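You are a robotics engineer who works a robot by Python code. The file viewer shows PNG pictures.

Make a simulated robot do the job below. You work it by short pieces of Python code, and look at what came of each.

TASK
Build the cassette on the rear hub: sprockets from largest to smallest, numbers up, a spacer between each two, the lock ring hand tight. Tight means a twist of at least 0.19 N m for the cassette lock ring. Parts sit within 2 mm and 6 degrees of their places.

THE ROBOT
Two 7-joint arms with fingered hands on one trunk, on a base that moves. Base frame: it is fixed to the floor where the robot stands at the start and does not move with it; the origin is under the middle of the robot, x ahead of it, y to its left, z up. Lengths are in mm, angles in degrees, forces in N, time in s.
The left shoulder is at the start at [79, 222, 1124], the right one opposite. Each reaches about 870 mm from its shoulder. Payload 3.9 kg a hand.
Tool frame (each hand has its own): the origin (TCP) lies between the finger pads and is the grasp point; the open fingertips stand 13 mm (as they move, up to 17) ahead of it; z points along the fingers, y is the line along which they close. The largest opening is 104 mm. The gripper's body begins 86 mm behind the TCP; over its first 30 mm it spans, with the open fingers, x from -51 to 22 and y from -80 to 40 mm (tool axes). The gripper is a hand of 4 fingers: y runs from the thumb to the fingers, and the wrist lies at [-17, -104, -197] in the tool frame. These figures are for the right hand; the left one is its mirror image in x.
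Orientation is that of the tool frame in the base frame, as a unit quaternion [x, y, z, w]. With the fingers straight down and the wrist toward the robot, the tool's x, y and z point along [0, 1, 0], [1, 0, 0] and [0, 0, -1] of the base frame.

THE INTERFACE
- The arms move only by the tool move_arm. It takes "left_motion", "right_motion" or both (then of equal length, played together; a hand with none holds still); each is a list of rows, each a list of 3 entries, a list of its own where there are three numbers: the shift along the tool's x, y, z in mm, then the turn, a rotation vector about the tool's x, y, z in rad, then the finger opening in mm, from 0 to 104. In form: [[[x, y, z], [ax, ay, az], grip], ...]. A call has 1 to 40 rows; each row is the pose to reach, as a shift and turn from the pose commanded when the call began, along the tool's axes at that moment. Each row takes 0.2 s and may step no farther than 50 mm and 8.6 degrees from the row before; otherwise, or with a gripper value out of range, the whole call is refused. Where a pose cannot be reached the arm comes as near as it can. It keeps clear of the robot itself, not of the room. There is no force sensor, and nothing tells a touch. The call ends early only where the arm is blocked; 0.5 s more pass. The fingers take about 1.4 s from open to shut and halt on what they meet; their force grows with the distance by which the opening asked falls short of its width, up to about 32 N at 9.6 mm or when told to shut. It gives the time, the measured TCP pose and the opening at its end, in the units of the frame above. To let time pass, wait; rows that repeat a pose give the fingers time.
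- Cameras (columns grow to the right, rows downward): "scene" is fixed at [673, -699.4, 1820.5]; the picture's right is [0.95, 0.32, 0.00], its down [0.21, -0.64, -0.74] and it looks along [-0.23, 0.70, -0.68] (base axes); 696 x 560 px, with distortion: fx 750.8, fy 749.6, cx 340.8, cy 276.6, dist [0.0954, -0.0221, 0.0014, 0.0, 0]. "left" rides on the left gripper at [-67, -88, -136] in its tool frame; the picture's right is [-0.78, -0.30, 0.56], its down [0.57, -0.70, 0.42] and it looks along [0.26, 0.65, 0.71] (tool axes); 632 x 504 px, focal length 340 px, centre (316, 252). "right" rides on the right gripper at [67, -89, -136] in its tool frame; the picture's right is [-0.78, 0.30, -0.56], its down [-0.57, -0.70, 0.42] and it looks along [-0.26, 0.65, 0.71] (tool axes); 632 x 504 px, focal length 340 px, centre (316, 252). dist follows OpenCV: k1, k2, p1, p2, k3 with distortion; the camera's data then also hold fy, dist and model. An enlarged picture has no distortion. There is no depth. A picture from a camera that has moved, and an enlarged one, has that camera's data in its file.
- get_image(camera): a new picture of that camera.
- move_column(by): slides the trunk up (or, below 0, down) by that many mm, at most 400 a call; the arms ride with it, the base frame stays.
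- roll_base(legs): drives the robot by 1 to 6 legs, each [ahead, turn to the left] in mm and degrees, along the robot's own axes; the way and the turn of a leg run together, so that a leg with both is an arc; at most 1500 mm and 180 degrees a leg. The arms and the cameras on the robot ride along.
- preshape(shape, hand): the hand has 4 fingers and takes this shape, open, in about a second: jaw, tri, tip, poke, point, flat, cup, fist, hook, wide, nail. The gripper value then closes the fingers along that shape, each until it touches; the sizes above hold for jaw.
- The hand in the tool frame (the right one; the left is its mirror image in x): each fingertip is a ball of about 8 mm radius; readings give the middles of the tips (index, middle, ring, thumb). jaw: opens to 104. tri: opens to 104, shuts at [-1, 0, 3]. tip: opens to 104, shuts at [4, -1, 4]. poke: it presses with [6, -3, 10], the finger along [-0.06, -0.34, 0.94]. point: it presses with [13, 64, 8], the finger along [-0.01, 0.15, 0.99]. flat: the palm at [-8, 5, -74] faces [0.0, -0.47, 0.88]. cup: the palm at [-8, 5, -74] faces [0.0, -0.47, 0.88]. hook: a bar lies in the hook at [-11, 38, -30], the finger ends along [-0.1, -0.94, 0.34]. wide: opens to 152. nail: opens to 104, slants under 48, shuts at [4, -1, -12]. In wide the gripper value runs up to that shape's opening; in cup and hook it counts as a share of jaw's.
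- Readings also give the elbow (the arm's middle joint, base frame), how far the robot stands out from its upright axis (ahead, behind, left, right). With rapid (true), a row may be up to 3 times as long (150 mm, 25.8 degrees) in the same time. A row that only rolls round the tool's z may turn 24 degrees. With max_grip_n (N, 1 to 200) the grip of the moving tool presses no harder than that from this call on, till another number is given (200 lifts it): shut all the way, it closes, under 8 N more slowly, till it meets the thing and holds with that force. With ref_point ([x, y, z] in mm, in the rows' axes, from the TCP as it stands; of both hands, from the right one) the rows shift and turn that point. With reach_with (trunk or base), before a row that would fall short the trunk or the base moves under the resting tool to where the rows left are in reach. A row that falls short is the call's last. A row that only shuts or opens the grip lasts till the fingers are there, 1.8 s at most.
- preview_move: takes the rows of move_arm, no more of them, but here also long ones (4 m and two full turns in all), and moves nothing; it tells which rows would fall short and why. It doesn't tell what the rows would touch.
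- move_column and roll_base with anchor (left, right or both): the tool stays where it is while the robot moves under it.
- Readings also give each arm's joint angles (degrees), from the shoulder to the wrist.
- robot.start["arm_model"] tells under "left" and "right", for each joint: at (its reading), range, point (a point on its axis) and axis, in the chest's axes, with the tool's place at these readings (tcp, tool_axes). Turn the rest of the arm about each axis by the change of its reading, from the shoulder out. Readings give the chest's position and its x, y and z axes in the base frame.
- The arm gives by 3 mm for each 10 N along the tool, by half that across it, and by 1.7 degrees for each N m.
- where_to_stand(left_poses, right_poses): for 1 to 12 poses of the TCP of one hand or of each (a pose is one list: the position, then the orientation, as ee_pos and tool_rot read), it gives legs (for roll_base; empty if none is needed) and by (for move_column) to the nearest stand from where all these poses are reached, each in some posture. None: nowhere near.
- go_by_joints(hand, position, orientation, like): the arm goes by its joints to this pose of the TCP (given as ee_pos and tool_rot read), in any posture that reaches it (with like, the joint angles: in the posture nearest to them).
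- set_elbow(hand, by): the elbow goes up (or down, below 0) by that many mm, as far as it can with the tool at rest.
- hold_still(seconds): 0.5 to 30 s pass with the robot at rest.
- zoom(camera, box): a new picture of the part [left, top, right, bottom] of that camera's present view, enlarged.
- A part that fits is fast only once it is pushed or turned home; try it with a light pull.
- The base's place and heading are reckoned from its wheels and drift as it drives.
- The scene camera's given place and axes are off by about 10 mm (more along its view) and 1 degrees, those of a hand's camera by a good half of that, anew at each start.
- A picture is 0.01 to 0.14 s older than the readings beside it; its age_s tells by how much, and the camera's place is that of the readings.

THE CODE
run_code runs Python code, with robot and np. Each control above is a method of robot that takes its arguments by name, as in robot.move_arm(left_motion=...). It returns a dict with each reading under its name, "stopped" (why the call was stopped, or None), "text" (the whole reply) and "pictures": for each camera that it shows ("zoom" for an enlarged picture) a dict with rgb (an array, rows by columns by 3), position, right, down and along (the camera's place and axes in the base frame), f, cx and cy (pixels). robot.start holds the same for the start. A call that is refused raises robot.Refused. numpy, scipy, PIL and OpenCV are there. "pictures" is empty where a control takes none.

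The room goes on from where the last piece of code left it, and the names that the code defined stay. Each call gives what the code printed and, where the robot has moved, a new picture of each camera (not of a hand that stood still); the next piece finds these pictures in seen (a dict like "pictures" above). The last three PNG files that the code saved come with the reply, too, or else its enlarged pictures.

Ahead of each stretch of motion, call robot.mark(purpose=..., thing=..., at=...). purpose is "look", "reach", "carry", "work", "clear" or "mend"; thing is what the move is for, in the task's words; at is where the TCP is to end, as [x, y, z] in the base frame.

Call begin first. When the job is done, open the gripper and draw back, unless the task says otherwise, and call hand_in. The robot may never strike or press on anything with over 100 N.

Request:
begin()

```text
The code runs in /workdir/runs/start0.
time_s: 0.0
left_ee_pos: [461.3, 401.4, 1146.5]
left_tool_rot: [0.707, 0.707, 0.001, 0.001]
left_grip_width: 103.7
left_shape: jaw
left_fingertips: [[-11.7, 59.5, 2.0], [11.1, 60.0, 4.1], [34.8, 60.3, 0.0], [-0.4, -60.1, 1.5]]
left_joint angles: [25.9, 64.7, 26.7, 123.3, 72.0, -115.0, 27.2]
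left_elbow: [186.2, 480.9, 1045.5]
right_ee_pos: [505.6, -1.1, 1141.9]
right_tool_rot: [0.708, 0.707, 0.0, 0.0]
right_grip_width: 103.6
right_shape: jaw
right_fingertips: [[11.5, 58.6, 2.9], [-11.6, 59.9, 3.7], [-34.9, 58.9, -0.4], [-0.4, -60.5, 1.4]]
right_joint angles: [81.6, 40.1, -42.2, 119.1, 63.3, -114.5, 80.0]
right_elbow: [366.1, -311.4, 1150.2]
trunk travel left (down, up): [-575.0, 365.0]
robot x, y, heading: [0.1, 0.3, -0.1]
stands out: [582.0, 235.0, 559.0, 384.0]
chest position: [0.0, 0.7, 1121.9]
chest axes: [[1.0, 0.0, -0.0002], [0.0, 1.0, -0.0001], [0.0002, 0.0001, 1.0]]
at 0 s; pictures: scene, right, left
```

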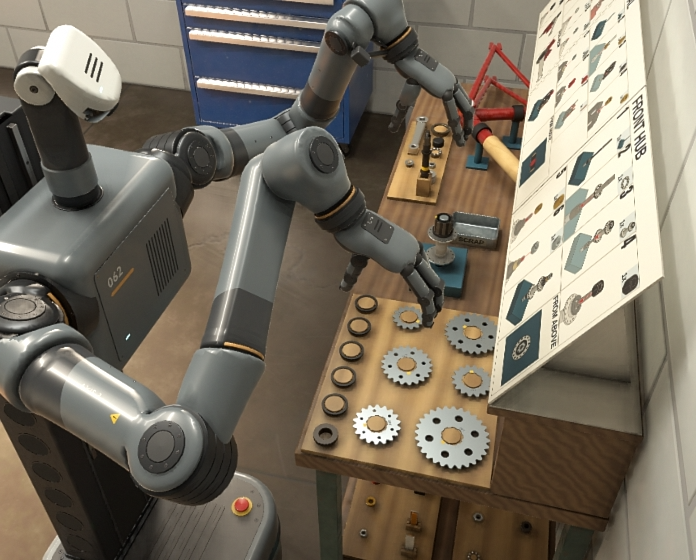

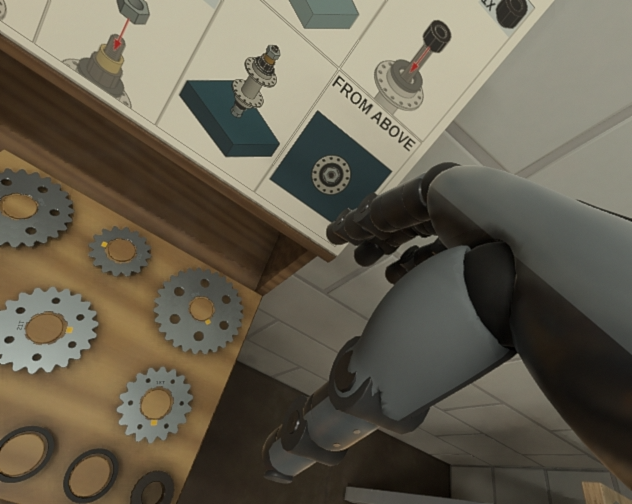

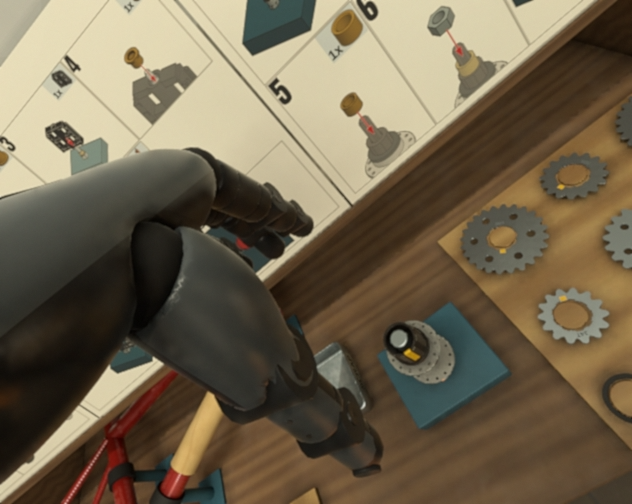

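```python
print(robot.start.keys())
for k,v in robot.start.items():
    if k not in('pictures','text'): print(k,v)
for k,p in robot.start['pictures'].items():
    print(k,{a:b for a,b in p.items() if a!='rgb'})
z=robot.zoom(camera='scene',box=[300,280,510,480])
print({a:b for a,b in z['pictures']['zoom'].items() if a!='rgb'})
z=robot.zoom(camera='scene',box=[400,190,520,310])
z=robot.zoom(camera='left',box=[360,290,520,430])
```

```text
dict_keys(['stopped', 'text', 'time_s', 'left_ee_pos', 'left_tool_rot', 'left_grip_width', 'left_shape', 'left_fingertips', 'left_joint angles', 'left_elbow', 'right_ee_pos', 'right_tool_rot', 'right_grip_width', 'right_shape', 'right_fingertips', 'right_joint angles', 'right_elbow', 'trunk travel left (down, up)', 'robot x, y, heading', 'stands out', 'chest position', 'chest axes', 'pictures', 'arm_model'])
stopped None
time_s 0.0
left_ee_pos [461.3, 401.4, 1146.5]
left_tool_rot [0.707, 0.707, 0.001, 0.001]
left_grip_width 103.7
left_shape jaw
left_fingertips [[-11.7, 59.5, 2.0], [11.1, 60.0, 4.1], [34.8, 60.3, 0.0], [-0.4, -60.1, 1.5]]
left_joint angles [25.9, 64.7, 26.7, 123.3, 72.0, -115.0, 27.2]
left_elbow [186.2, 480.9, 1045.5]
right_ee_pos [505.6, -1.1, 1141.9]
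right_tool_rot [0.708, 0.707, 0.0, 0.0]
right_grip_width 103.6
right_shape jaw
right_fingertips [[11.5, 58.6, 2.9], [-11.6, 59.9, 3.7], [-34.9, 58.9, -0.4], [-0.4, -60.5, 1.4]]
right_joint angles [81.6, 40.1, -42.2, 119.1, 63.3, -114.5, 80.0]
right_elbow [366.1, -311.4, 1150.2]
trunk travel left (down, up) [-575.0, 365.0]
robot x, y, heading [0.1, 0.3, -0.1]
stands out [582.0, 235.0, 559.0, 384.0]
chest position [0.0, 0.7, 1121.9]
chest axes [[1.0, 0.0, -0.0002], [0.0, 1.0, -0.0001], [0.0002, 0.0001, 1.0]]
arm_model {'left': {'at': [25.89, 64.73, 26.67, 123.31, 71.97, -115.04, 27.16], 'range': [[-66.0, 170.0], [-23.0, 147.0], [-147.0, 147.0], [2.0, 144.0], [-164.0, 164.0], [-115.0, 115.0], [-172.0, 172.0]], 'point': [[69.8, 153.4, 0.1], [78.8, 222.3, 2.1], [104.4, 299.0, -29.3], [183.7, 480.6, -80.3], [244.2, 458.9, 12.7], [356.8, 417.8, 220.3], [389.9, 417.8, 176.4]], 'axis': [[0.0001, -0.9553, -0.2956], [0.8995, -0.1291, 0.4174], [-0.2949, -0.8843, 0.362], [0.6918, -0.4589, -0.5575], [-0.389, 0.4137, -0.8231], [-0.3645, -0.8897, -0.2749], [-0.602, -0.0002, 0.7985]], 'slides': [False, False, False, False, False, False, False], 'tcp': [461.3, 401.0, 23.8], 'tool_axes': [[-0.0001, 1.0, 0.0001], [1.0, 0.0001, 0.0002], [0.0002, 0.0001, -1.0]]}, 'right': {'at': [81.6, 40.15, -42.17, 119.12, 63.31, -114.5, 79.98], 'range': [[-66.0, 170.0], [-23.0, 147.0], [-147.0, 147.0], [2.0, 144.0], [-164.0, 164.0], [-115.0, 115.0], [-172.0, 172.0]], 'point': [[69.8, -153.7, 0.1], [90.1, -218.0, 16.8], [169.1, -253.8, 15.7], [364.5, -313.6, 27.3], [380.2, -215.0, 80.5], [400.2, -18.2, 216.0], [433.3, -18.2, 172.0]], 'axis': [[-0.0001, -0.9554, 0.2954], [-0.146, -0.2922, -0.9451], [0.9109, -0.4124, -0.0132], [-0.188, -0.4433, 0.8764], [-0.1224, 0.896, 0.4269], [0.7862, -0.175, 0.5927], [0.6019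, -0.0002, -0.7985]], 'slides': [False, False, False, False, False, False, False], 'tcp': [504.7, -1.4, 19.4], 'tool_axes': [[0.0009, 1.0, 0.0005], [1.0, -0.0009, 0.0001], [0.0001, 0.0005, -1.0]]}}
scene {'position': array([ 673. , -699.4, 1820.5]), 'right': array([0.9489, 0.3157, 0.    ]), 'down': array([ 0.2133, -0.6413, -0.7371]), 'along': array([-0.2327,  0.6994, -0.6758]), 'f': 750.8, 'cx': 340.8, 'cy': 276.6, 'fy': 749.6, 'dist': array([ 0.0954, -0.0221,  0.0014,  0.    ,  0.    ]), 'model': 'radial', 'age_s': 0.082}
right {'position': array([ 415.7,   67.1, 1278.5]), 'right': array([ 0.2966, -0.7754,  0.5574]), 'down': array([-0.7013, -0.5731, -0.424 ]), 'along': array([ 0.6482, -0.2651, -0.7138]), 'f': 339.8, 'cx': 316.0, 'cy': 252.0, 'age_s': 0.022}
left {'position': array([ 373. ,  333.9, 1281.7]), 'right': array([-0.2962, -0.7768, -0.5558]), 'down': array([-0.7019,  0.5716, -0.4249]), 'along': array([ 0.6478,  0.2642, -0.7145]), 'f': 339.8, 'cx': 316.0, 'cy': 252.0, 'age_s': 0.036}
{'position': array([ 673. , -699.4, 1820.5]), 'right': array([0.9489, 0.3157, 0.    ]), 'down': array([ 0.2133, -0.6413, -0.7371]), 'along': array([-0.2327,  0.6994, -0.6758]), 'f': 2122.4, 'cx': 167.5, 'cy': -9.4, 'age_s': 0.082}
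at 0 s; pictures: 002_zoom.png, 003_zoom.png, 004_zoom.png
```

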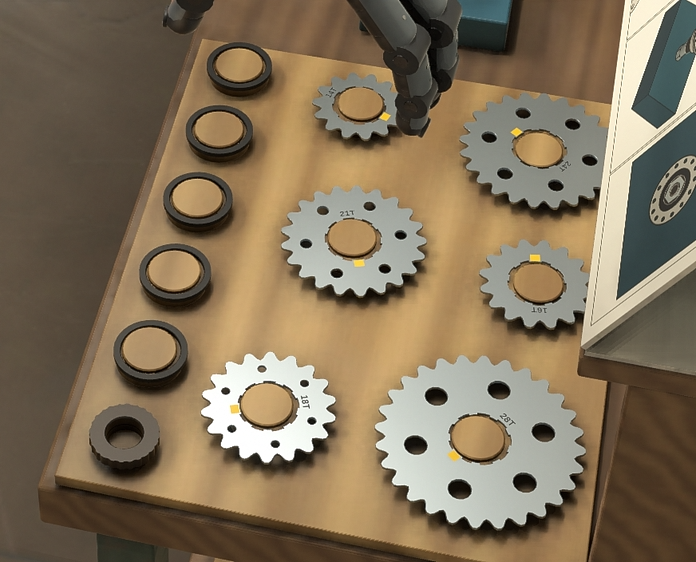

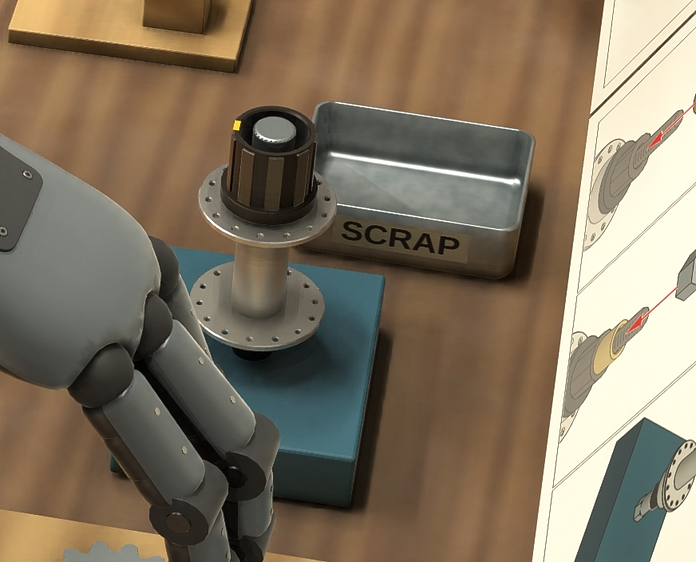

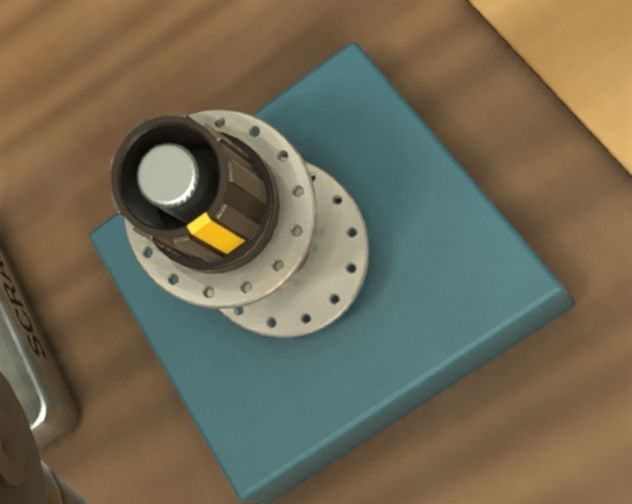

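```python
z=robot.zoom(camera='scene',box=[480,150,696,400])
z=robot.zoom(camera='scene',box=[480,0,696,200])
z=robot.zoom(camera='scene',box=[370,30,560,220])
```

```text
at 0 s; pictures: 005_zoom.png, 006_zoom.png, 007_zoom.png
```

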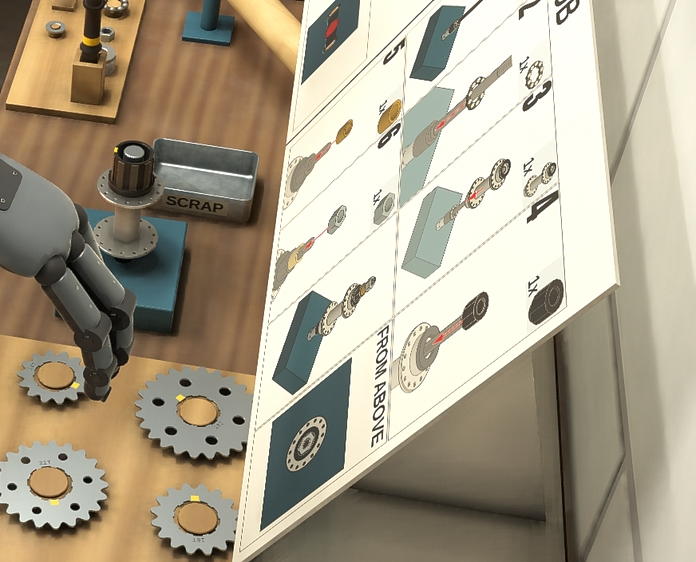

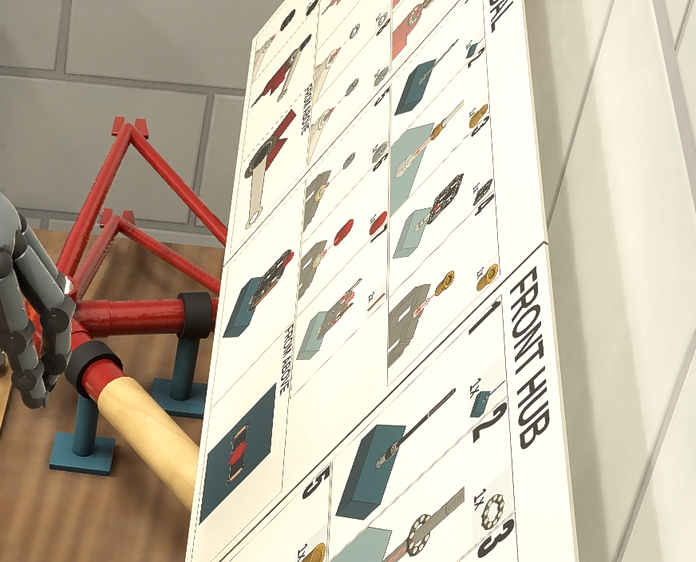

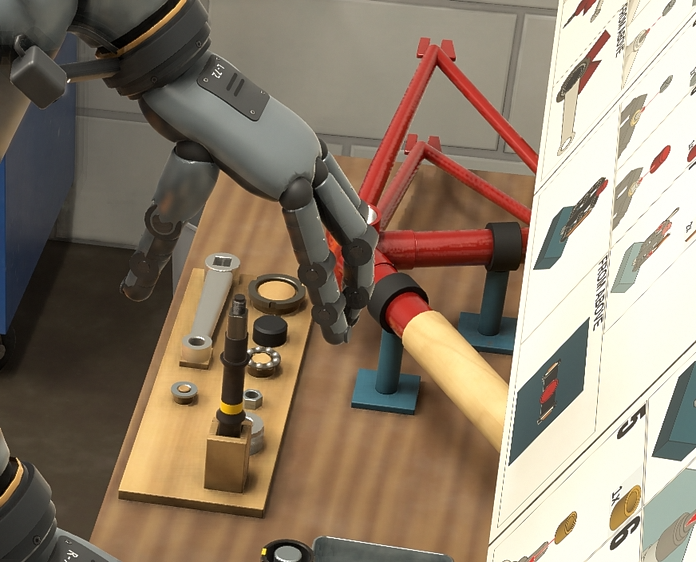

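```python
z=robot.zoom(camera='right',box=[0,150,260,390])
z=robot.zoom(camera='right',box=[0,350,200,504])
z=robot.zoom(camera='left',box=[440,130,632,360])
```

```text
at 0 s; pictures: 008_zoom.png, 009_zoom.png, 010_zoom.png
```

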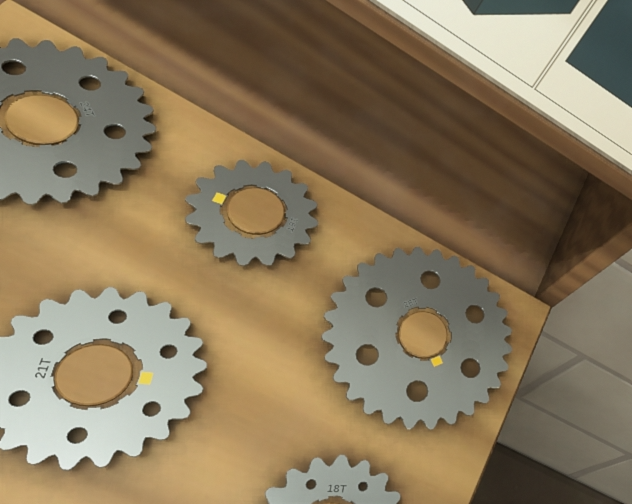

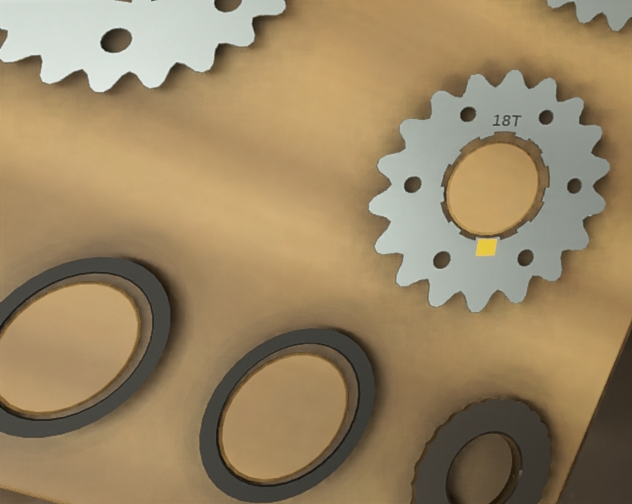

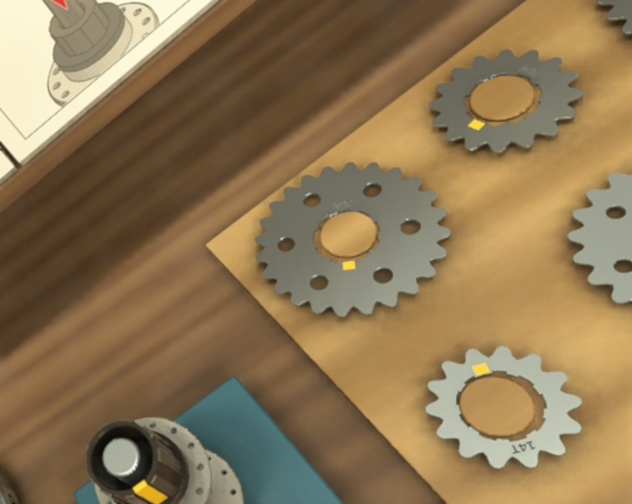

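```python
import cv2, pickle, os
from PIL import Image
from scipy.spatial.transform import Rotation as Rot
from scipy.optimize import least_squares
np.set_printoptions(precision=2,suppress=True,linewidth=160)
def ray(p,u,v):
    if 'dist' in p and p.get('dist') is not None:
        K=np.array([[p['f'],0,p['cx']],[0,p.get('fy',p['f']),p['cy']],[0,0,1]])
        x,y=cv2.undistortPoints(np.array([[[u,v]]],float),K,np.array(p['dist']))[0,0]
    else:
        x=(u-p['cx'])/p['f'];y=(v-p['cy'])/p['f']
    d=x*p['right']+y*p['down']+p['along']
    return np.array(p['position'],float),d/np.linalg.norm(d)
def onz(p,u,v,z):
    o,d=ray(p,u,v);return o+d*(z-o[2])/d[2]
def proj(p,X):
    X=np.atleast_2d(X)-p['position']
    x=X@p['right']/(X@p['along']);y=X@p['down']/(X@p['along'])
    if 'dist' in p:
        k1,k2,p1,p2,k3=p['dist'];r2=x*x+y*y;s=1+k1*r2+k2*r2*r2
        x,y=x*s+2*p1*x*y+p2*(r2+2*x*x),y*s+p1*(r2+2*y*y)+2*p2*x*y
    return np.c_[p['cx']+p['f']*x,p['cy']+p.get('fy',p['f'])*y]
def tri(rs):
    A=np.zeros((3,3));b=np.zeros(3)
    for o,d in rs:
        M=np.eye(3)-np.outer(d,d);A+=M;b+=M@o
    X=np.linalg.solve(A,b)
    return X,[float(np.linalg.norm(np.cross(X-o,d))) for o,d in rs]
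S0=robot.start['pictures']
Z={}
def zm(name,cam,c,half):
    b=[int(c[0]-half*1.25),int(c[1]-half),int(c[0]+half*1.25),int(c[1]+half)]
    W,H=(696,560) if cam=='scene' else (632,504)
    dx=max(0,-b[0])-max(0,b[2]-W);dy=max(0,-b[1])-max(0,b[3]-H)
    b=[b[0]+dx,b[1]+dy,b[2]+dx,b[3]+dy]
    Z[name]=robot.zoom(camera=cam,box=b)['pictures']['zoom'];return Z[name]
sc={'28':(452,437),'24':(473,333),'21':(407,365),'18':(377,424),'16':(473,382),'14':(409,317),'hub':(443,228),'lock':(326,434),'s1':(335,404),'s2':(343,376),'s3':(351,351),'s4':(359,326),'s5':(366,304)}
for k in ['28','hub','lock']: zm('sc_'+k,'scene',sc[k],42)
```

```text
at 0 s; pictures: 011_zoom.png, 012_zoom.png, 013_zoom.png
```

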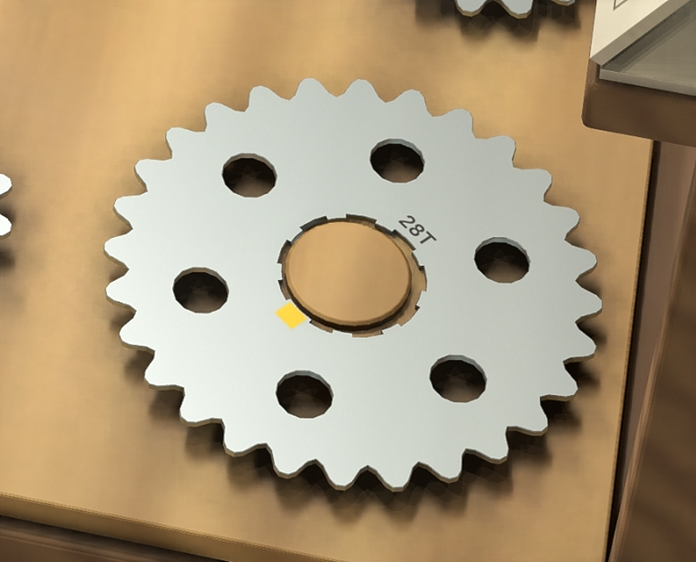

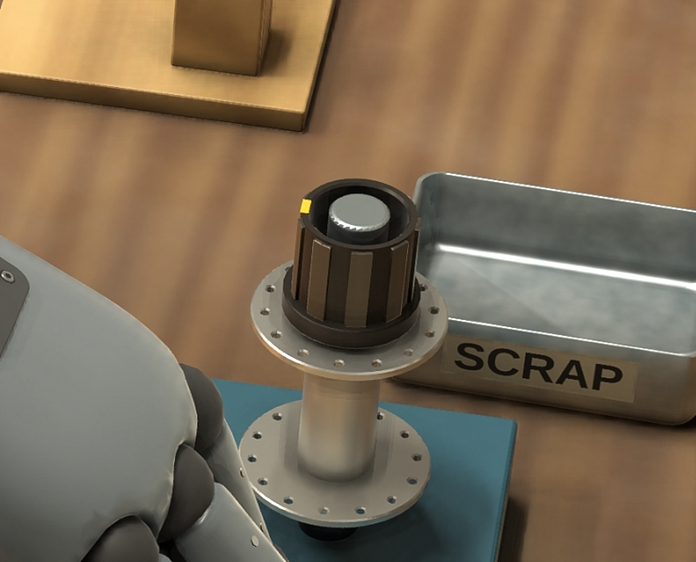

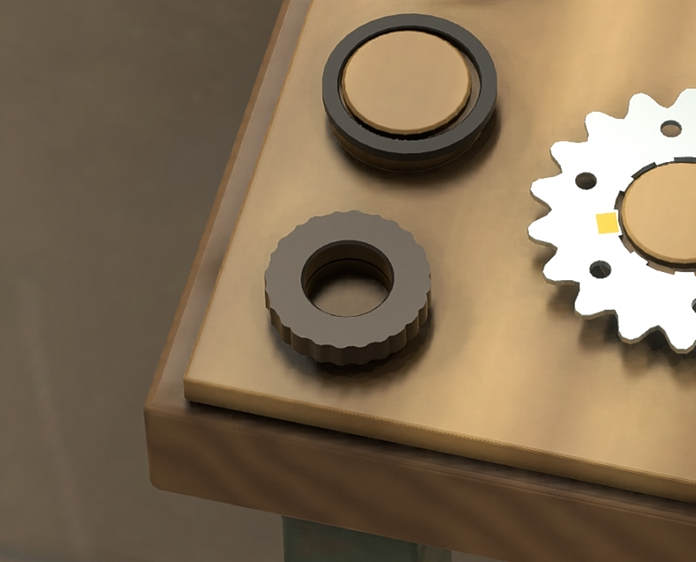

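```python
for k in ['24','21','18']: zm('sc_'+k,'scene',sc[k],42)
```

```text
at 0 s; pictures: 014_zoom.png, 015_zoom.png, 016_zoom.png
```

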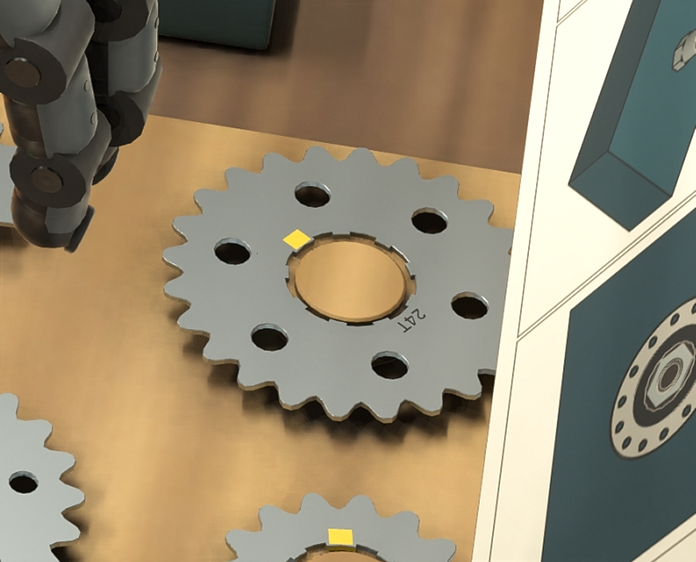

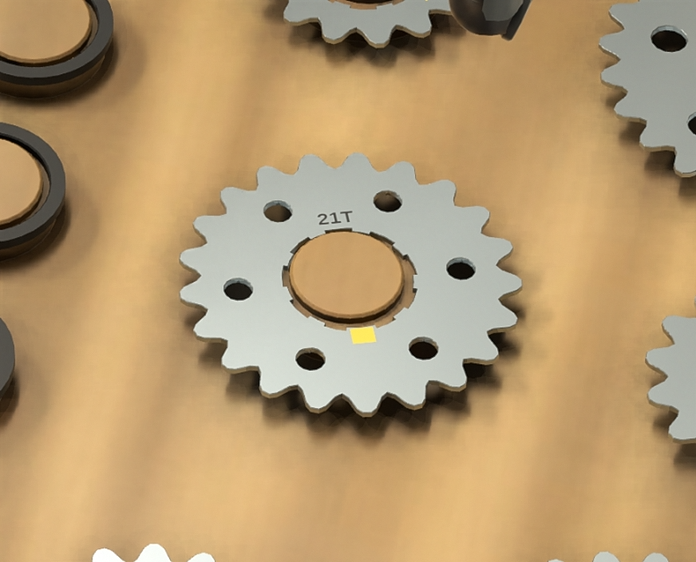

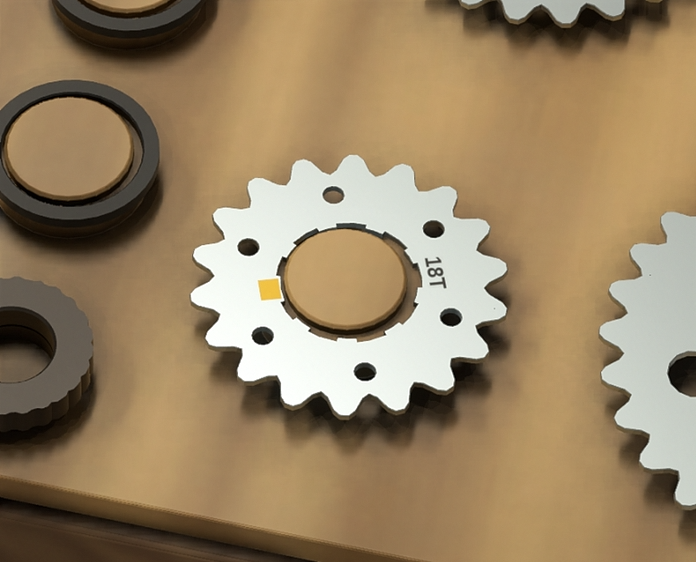

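```python
for k in ['16','14','s3']: zm('sc_'+k,'scene',sc[k],42)
```

```text
at 0 s; pictures: 017_zoom.png, 018_zoom.png, 019_zoom.png
```

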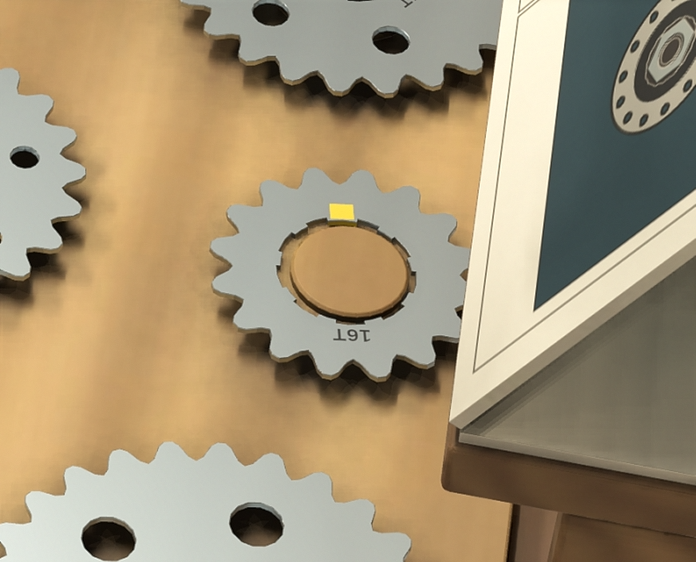

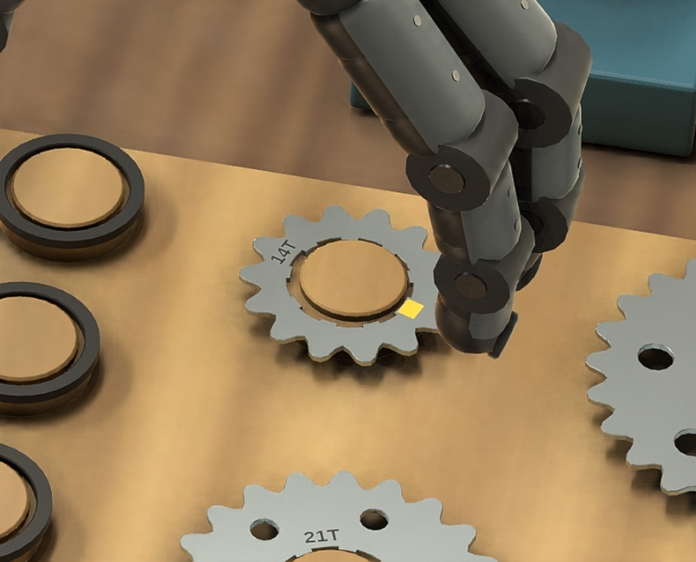

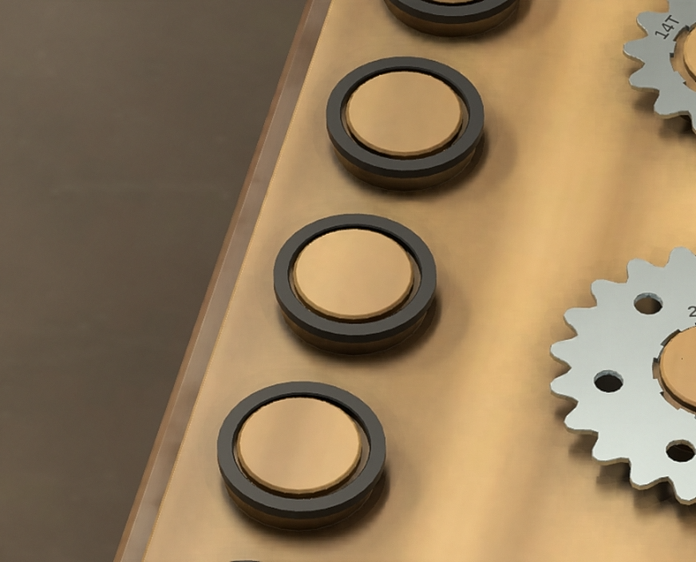

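```python
rc={'28':(198,310),'16':(120,251),'24':(22,208),'21':(44,329),'18':(155,404),'lock':(152,485),'s1':(90,475),'s2':(25,455)}
for k in ['28','18','21']: zm('r_'+k,'right',rc[k],52)
```

```text
at 0 s; pictures: 020_zoom.png, 021_zoom.png, 022_zoom.png
```

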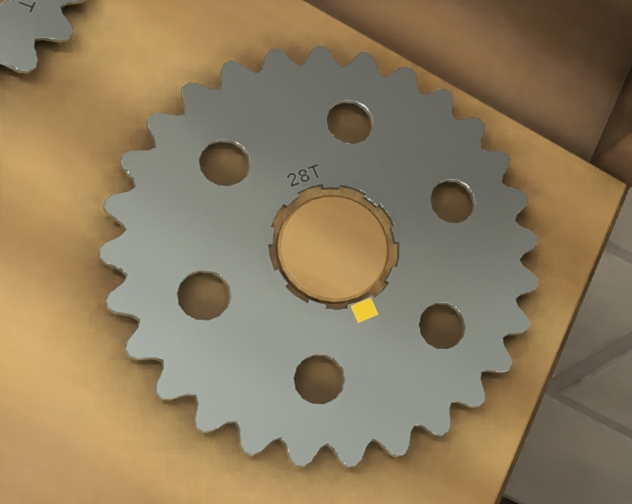

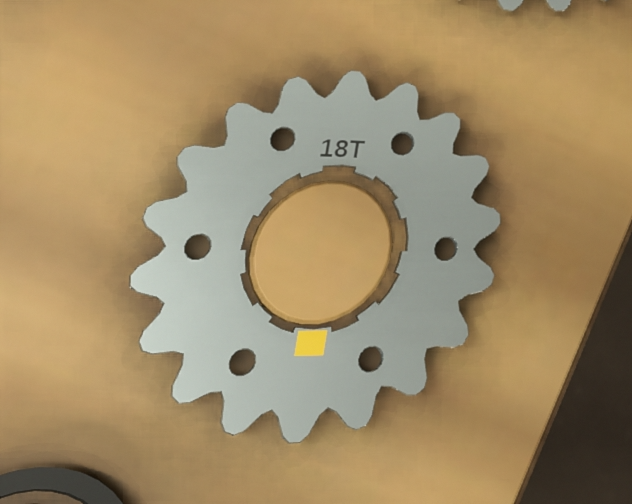

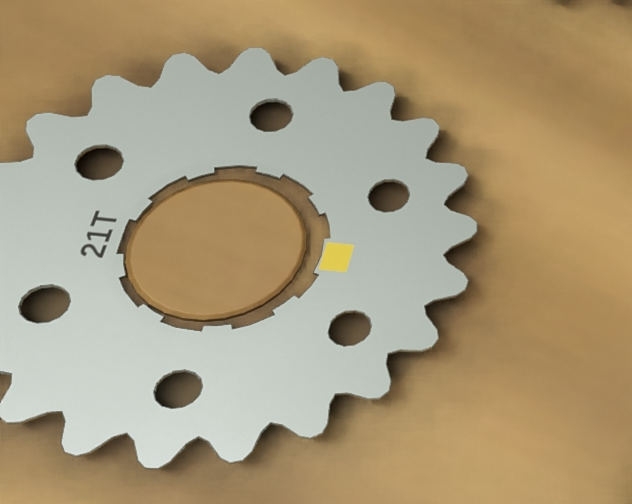

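```python
lc={'hub':(412,348),'24':(504,238),'14':(573,315),'16':(574,175)}
for k in ['hub','24','14']: zm('l_'+k,'left',lc[k],44)
```

```text
at 0 s; pictures: 023_zoom.png, 024_zoom.png, 025_zoom.png
```

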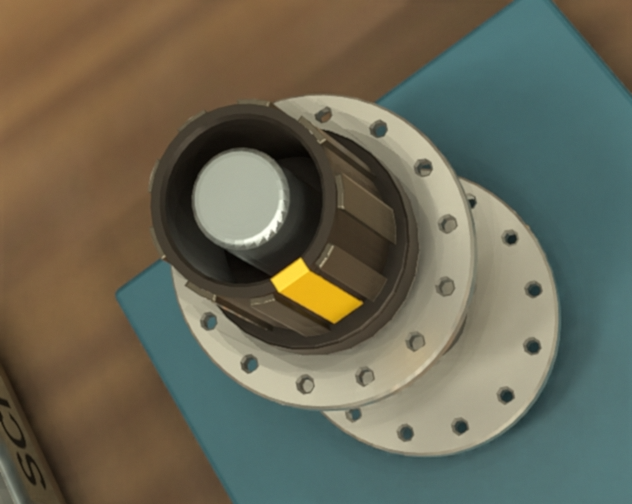

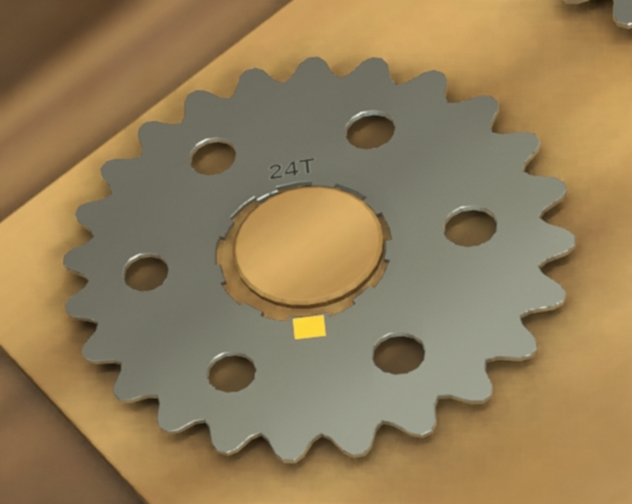

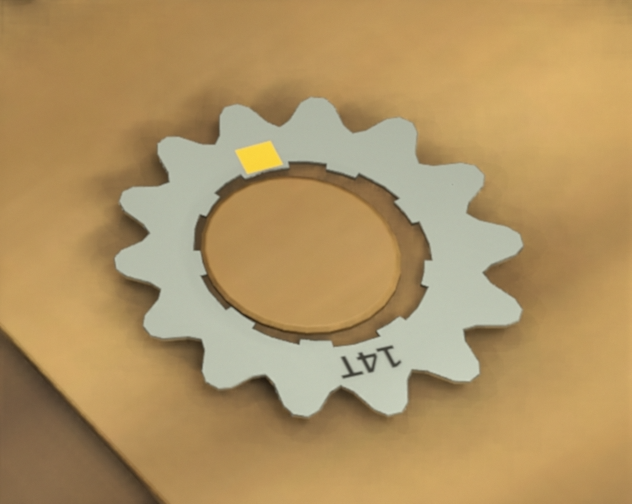

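```python
for k in ['16','24','lock','s1','s2']: zm('r_'+k,'right',rc[k],44)
zm('l_16','left',lc['16'],44)
def yellow(p,minA=60):
    im=p['rgb'];h=cv2.cvtColor(im,cv2.COLOR_RGB2HSV)
    m=((h[...,0]>=19)&(h[...,0]<=33)&(h[...,1]>135)&(h[...,2]>190)).astype(np.uint8)
    n,l,st,c=cv2.connectedComponentsWithStats(m)
    return [(c[i].round(1).tolist(),int(st[i,4])) for i in range(1,n) if st[i,4]>minA]
for k,p in Z.items(): print(k,yellow(p), round(p['f'],1))
Image.fromarray(Z['r_lock']['rgb']).save('a.png');Image.fromarray(Z['r_16']['rgb']).save('b.png');Image.fromarray(Z['r_24']['rgb']).save('c.png')
```

```text
sc_28 [([290.5, 315.0], 379)] 5009.4
sc_hub [([305.1, 205.9], 108)] 5001.7
sc_lock [([606.8, 222.7], 330)] 4994.0
sc_24 [([296.4, 238.9], 251), ([340.3, 536.2], 290)] 5013.4
sc_21 [([362.5, 334.8], 264)] 4990.1
sc_18 [([269.1, 288.9], 356)] 4990.1
sc_16 [([341.4, 211.2], 292)] 5013.4
sc_14 [([410.4, 308.4], 242)] 4990.1
sc_s3 [] 4978.6
r_28 [([364.0, 309.7], 375)] 1646.7
r_18 [([310.4, 342.6], 646)] 1646.7
r_21 [([336.0, 256.8], 646)] 1646.7
l_hub [([313.6, 291.6], 2539)] 1946.1
l_24 [([372.7, 27.9], 157), ([381.6, 42.2], 255), ([351.2, 44.9], 138), ([78.5, 179.6], 87), ([331.8, 251.8], 145), ([306.5, 277.7], 238), ([275.3, 287.6], 117), ([308.8, 326.6], 635)] 1946.1
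l_14 [([258.4, 157.0], 884)] 1946.1
r_16 [([226.1, 213.8], 658)] 1946.1
r_24 [([597.4, 460.1], 652)] 1946.1
r_lock [([326.5, 38.5], 910)] 1946.1
r_s1 [] 1946.1
r_s2 [] 1946.1
l_16 [([464.1, 102.0], 1972), ([511.7, 123.9], 86), ([241.2, 319.8], 679), ([544.8, 444.7], 412), ([254.6, 458.1], 64), ([256.3, 489.5], 61)] 1946.1
at 0 s; pictures: a.png, b.png, c.png
```

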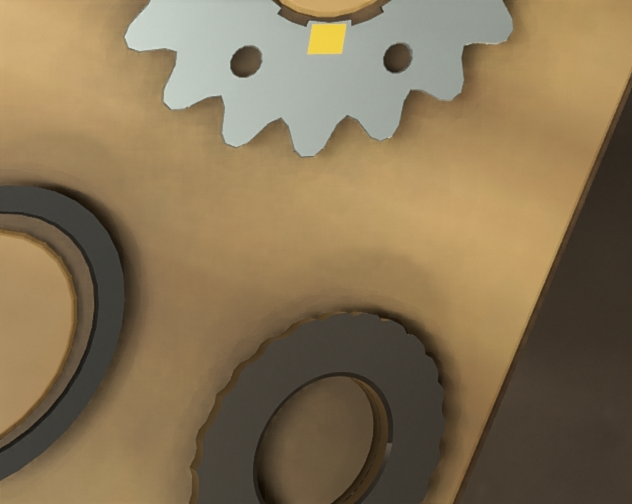

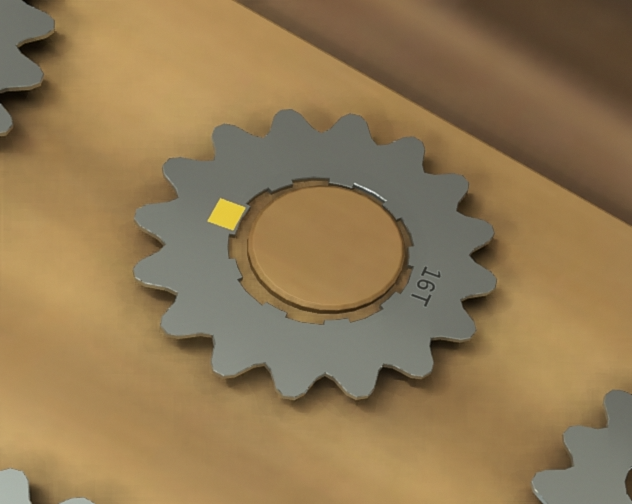

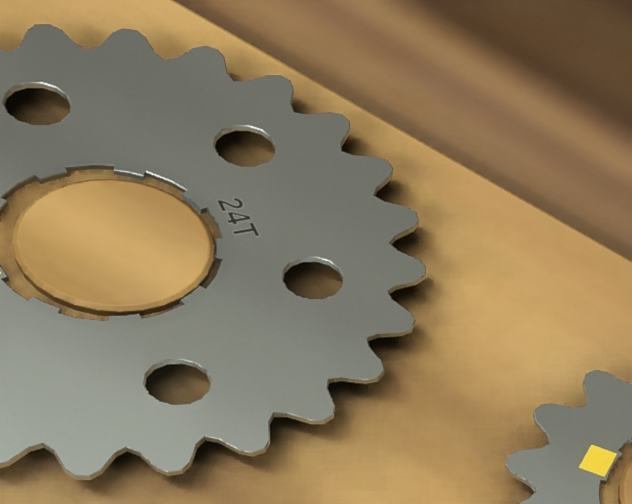

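```python
obs={
'y28':[('sc_28',290.5,315.0),('r_28',364.0,309.7)],
'y24':[('sc_24',296.4,238.9),('l_24',308.8,326.6)],
'y21':[('sc_21',362.5,334.8),('r_21',336.0,256.8)],
'y18':[('sc_18',269.1,288.9),('r_18',310.4,342.6)],
'y16':[('sc_16',341.4,211.2),('r_16',226.1,213.8),('l_16',241.2,319.8)],
'y14':[('sc_14',410.4,308.4),('l_14',258.4,157.0)],
'axle':[('sc_hub',359,211),('l_hub',238,198)],
'yhub':[('sc_hub',305.1,205.9),('l_hub',290,274)],
}
for k,o in obs.items():
    X,e=tri([ray(Z[n],u,v) for n,u,v in o]);print(k,X,np.round(e,1))
X,e=tri([ray(Z[n],u,v) for n,u,v in obs['y16'][1:]]);print(X,e)
```

```text
y28 [603.04   6.39 836.02] [2.2 2.2]
y24 [587.17 262.34 835.86] [1. 1.]
y21 [517.61 129.3  830.13] [1.8 1.8]
y18 [476.59   0.04 833.51] [3.5 3.5]
y16 [617.82 161.86 837.84] [2.  2.4 2. ]
y14 [502.94 250.08 834.51] [2. 2.]
axle [506.75 408.49 958.07] [0.5 0.5]
yhub [491.56 407.   957.07] [0.2 0.2]
[613.59 162.43 844.44] [0.055304923607914766, 0.05530492360820564]
at 0 s; pictures: none, as the robot has not moved
```

```python
# shelf corner (lower front right corner of sheet)
z=robot.zoom(camera='right',box=[290,200,400,290]);Z['r_shelf']=z['pictures']['zoom']
AM=robot.start['arm_model']
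def fk(hand,q,chest=np.array([0,0.7,1121.9]),pts=False):
    m=AM[hand];R=np.eye(3);t=np.zeros(3);P=[]
    for i in range(7):
        a=np.array(m['axis'][i]);a=a/np.linalg.norm(a);p=np.array(m['point'][i])
        P.append(R@p+t+chest)
        Ri=Rot.from_rotvec(a*np.radians(q[i]-m['at'][i])).as_matrix()
        t=R@(p-Ri@p)+t;R=R@Ri
    X=R@np.array(m['tcp'])+t+chest;Rt=R@np.array(m['tool_axes']).T
    return (X,Rt,np.array(P)) if pts else (X,Rt)
R0=np.array([[0,1,0],[1,0,0],[0,0,-1.]]).T
def Ry(psi): return Rot.from_euler('z',psi,degrees=True).as_matrix()@R0
def ik(hand,X,R,q0,chest=np.array([0,0.7,1121.9]),marg=3,w=0.02):
    rg=np.array(AM[hand]['range']);lo=rg[:,0]+marg;hi=rg[:,1]-marg
    q0=np.clip(q0,lo+1e-3,hi-1e-3)
    def f(q):
        x,r=fk(hand,q,chest)
        return np.r_[x-X,Rot.from_matrix(r@R.T).as_rotvec()*300,w*(q-q0)]
    s=least_squares(f,q0,bounds=(lo,hi),max_nfev=60)
    return s.x,np.linalg.norm(s.fun[:6])
for h in ['left','right']:
    print(fk(h,AM[h]['at'],pts=True))
print(onz(S0['scene'],489,397,1000),onz(S0['scene'],489,397,1050))
```

```text
(array([ 461.3,  401.7, 1145.7]), array([[-0.,  1.,  0.],
       [ 1.,  0.,  0.],
       [ 0.,  0., -1.]]), array([[  69.8,  154.1, 1122. ],
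       [  78.8,  223. , 1124. ],
       [ 104.4,  299.7, 1092.6],
       [ 183.7,  481.3, 1041.6],
       [ 244.2,  459.6, 1134.6],
       [ 356.8,  418.5, 1342.2],
       [ 389.9,  418.5, 1298.3]]))
(array([ 504.7,   -0.7, 1141.3]), array([[ 0.,  1.,  0.],
       [ 1., -0.,  0.],
       [ 0.,  0., -1.]]), array([[  69.8, -153. , 1122. ],
       [  90.1, -217.3, 1138.7],
       [ 169.1, -253.1, 1137.6],
       [ 364.5, -312.9, 1149.2],
       [ 380.2, -214.3, 1202.4],
       [ 400.2,  -17.5, 1337.9],
       [ 433.3,  -17.5, 1293.9]]))
[ 659.99  -17.83 1000.  ] [ 660.79  -59.37 1050.  ]
at 0 s; pictures: 032_zoom.png
```

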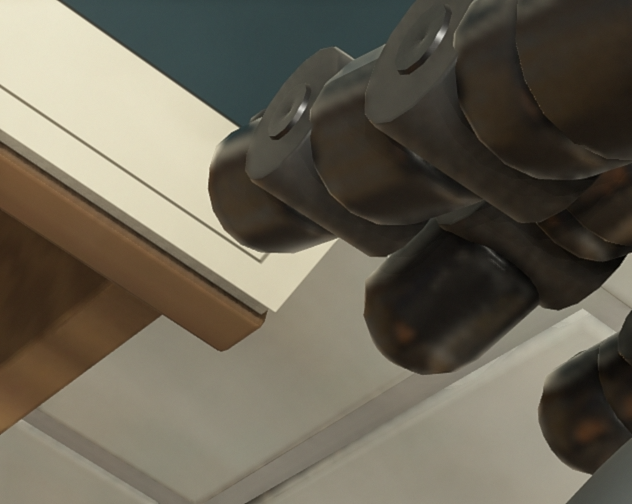

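```python
print('sheet corner',tri([ray(Z['sc_16'],451,421),ray(Z['r_shelf'],276,311)]))
print('shelf lower corner',tri([ray(Z['sc_16'],443,486),ray(Z['r_shelf'],221,351)]))
print('board corner far right',tri([ray(Z['r_28'],628,187),ray(Z['sc_28'],612,545)]))
for k,c in {'28':(352,276),'24':(351,278),'21':(349,278),'18':(349,281),'16':(347,270),'14':(349,282)}.items():
    C=onz(Z['sc_'+k],*c,835);Y=onz(Z['sc_'+k],*obs['y'+k][0][1:],835)
    print(k,C,np.degrees(np.arctan2(*(Y-C)[1::-1])),np.linalg.norm(Y-C))
print('28 dia',np.linalg.norm(onz(Z['sc_28'],105,246,835)-onz(Z['sc_28'],602,303,835)))
print('s1',onz(Z['sc_lock'],409,81,836),np.linalg.norm(onz(Z['sc_lock'],322,84,836)-onz(Z['sc_lock'],497,80,836)))
for c in [(302,445),(356,275),(405,112)]: print(onz(Z['sc_s3'],*c,836))
print('s5',onz(Z['sc_14'],70,187,836))
print('lock',onz(Z['sc_lock'],348,279,838),np.linalg.norm(onz(Z['sc_lock'],264,280,838)-onz(Z['sc_lock'],431,280,838)))
print('hubtop dia',np.linalg.norm(onz(Z['sc_hub'],299,212,957)-onz(Z['sc_hub'],418,212,957)))
```

```text
sheet corner (array([ 660.5 ,  -51.16, 1026.43]), [0.8801879669739371, 0.880187966973887])
shelf lower corner (array([ 661.48,  -51.87, 1006.7 ]), [1.0374822955761287, 1.0374822955761647])
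board corner far right (array([681.41, -40.49, 843.62]), [7.31874417893839, 7.318744178938474])
28 [616.14  24.01 835.  ] -126.43885023862596 19.138872842992818
24 [604.78 254.25 835.  ] 150.1056851151479 19.439018104554442
21 [511.68 143.86 835.  ] -64.94784780594188 19.23873356710825
18 [497.69   8.67 835.  ] -154.74992784514006 19.439632972087328
16 [624.73 145.31 835.  ] 105.28789227834339 19.379922569474335
14 [486.26 255.21 835.  ] -13.637138041942466 19.0869544808587
28 dia 116.9905621441225
s1 [421.49  24.97 836.  ] 43.12199659413134
[416.96  85.02 836.  ]
[412.3  144.76 836.  ]
[406.82 205.69 836.  ]
s5 [402.58 265.68 836.  ]
lock [427.13 -36.67 838.  ] 39.61069206941914
hubtop dia 33.24998755395816
at 0 s; pictures: none, as the robot has not moved
```

```python
def toolpose(r,h='left'):
    return np.array(r[h+'_ee_pos'],float),Rot.from_quat(r[h+'_tool_rot']).as_matrix()
def ballpts(p,C,rad,n=60):
    d=C-p['position'];L=np.linalg.norm(d);d=d/L
    a=np.cross(d,[0.3,0.5,0.8]);a/=np.linalg.norm(a);b=np.cross(d,a)
    t=np.linspace(0,2*np.pi,n);rr=rad*np.sqrt(1-(rad/L)**2)
    return proj(p,C-d*rad*rad/L+rr*(np.outer(np.cos(t),a)+np.outer(np.sin(t),b)))
def draw(im,uv,col=(0,255,0),closed=True,th=1):
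    cv2.polylines(im,[np.round(np.asarray(uv)*16).astype(np.int32).reshape(-1,1,2)],closed,col,th,cv2.LINE_AA,4)
def gam(im,g=0.6): return (255*(im/255.)**g).astype(np.uint8)
X,R=toolpose(robot.start)
zm('l_tips','left',(280,235),44);zm('l_thumb','left',(355,445),44);zm('sc_ltips','scene',(435,118),42)
for n,f in [('l_tips','a'),('l_thumb','b'),('sc_ltips','c')]:
    im=gam(Z[n]['rgb'])
    for t in robot.start['left_fingertips']: draw(im,ballpts(Z[n],X+R@np.array(t),8))
    Image.fromarray(im).save(f+'.png')
for uv in [(353,205),(620,2),(100,418)]: print(onz(S0['left'],*uv,1026.4))
for uv in [(489,397),(500,300),(513,200),(527,100)]: print(onz(S0['scene'],*uv,1026.4))
```

```text
[ 627.01  369.74 1026.4 ]
[ 628.32   92.18 1026.4 ]
[ 594.38  799.47 1026.4 ]
[ 660.41  -39.76 1026.4 ]
[ 643.72  148.68 1026.4 ]
[ 622.82  406.35 1026.4 ]
[ 594.98  761.29 1026.4 ]
at 0 s; pictures: a.png, b.png, c.png
```

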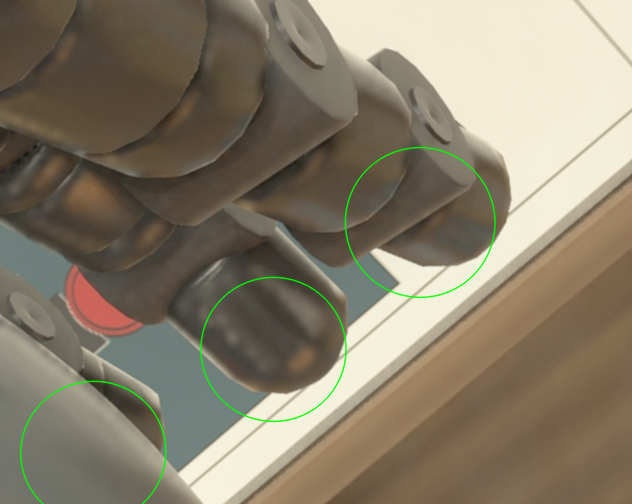

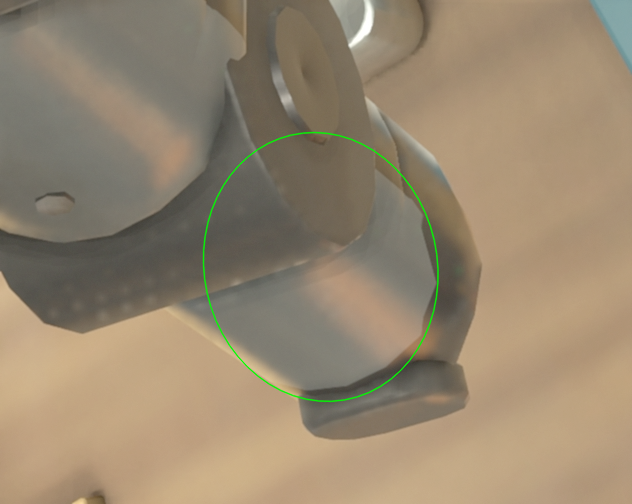

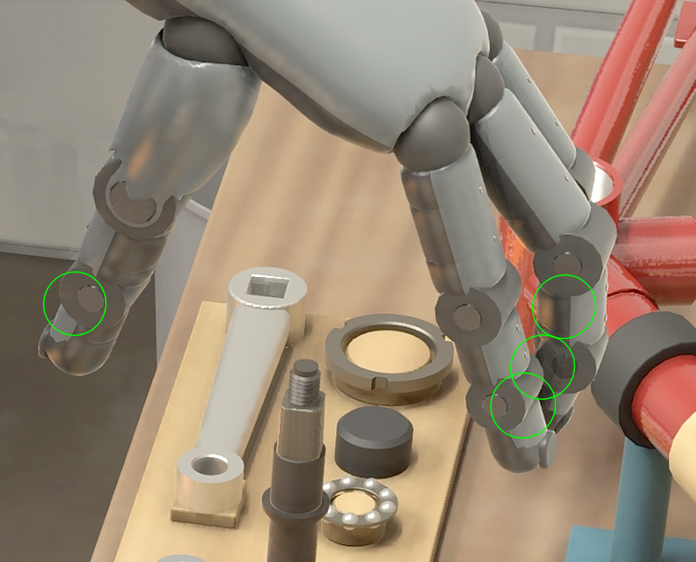

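```python
def rect(p,C,R=np.eye(3),half=25,n=700):
    g=np.linspace(-half,half,n);gx,gy=np.meshgrid(g,-g)
    P=C+np.outer(gx.ravel(),R[:,0])+np.outer(gy.ravel(),R[:,1])
    uv=proj(p,P).astype(np.float32)
    return cv2.remap(p['rgb'],uv[:,0].reshape(n,n),uv[:,1].reshape(n,n),cv2.INTER_CUBIC)
def Rz(a): return Rot.from_euler('z',a,degrees=True).as_matrix()
p=Z['r_18'];C=onz(p,324,247,841)
Image.fromarray(rect(p,C,Rz(205),42)).save('a.png')
p=Z['sc_28'];C=onz(p,352,276,835)
Image.fromarray(rect(p,C,Rz(233.6),62)).save('b.png')
p=Z['l_hub'];C=onz(p,246,194,957)
Image.fromarray(gam(rect(p,C,Rz(185.6),25))).save('c.png')
```

```text
at 0 s; pictures: a.png, b.png, c.png
```

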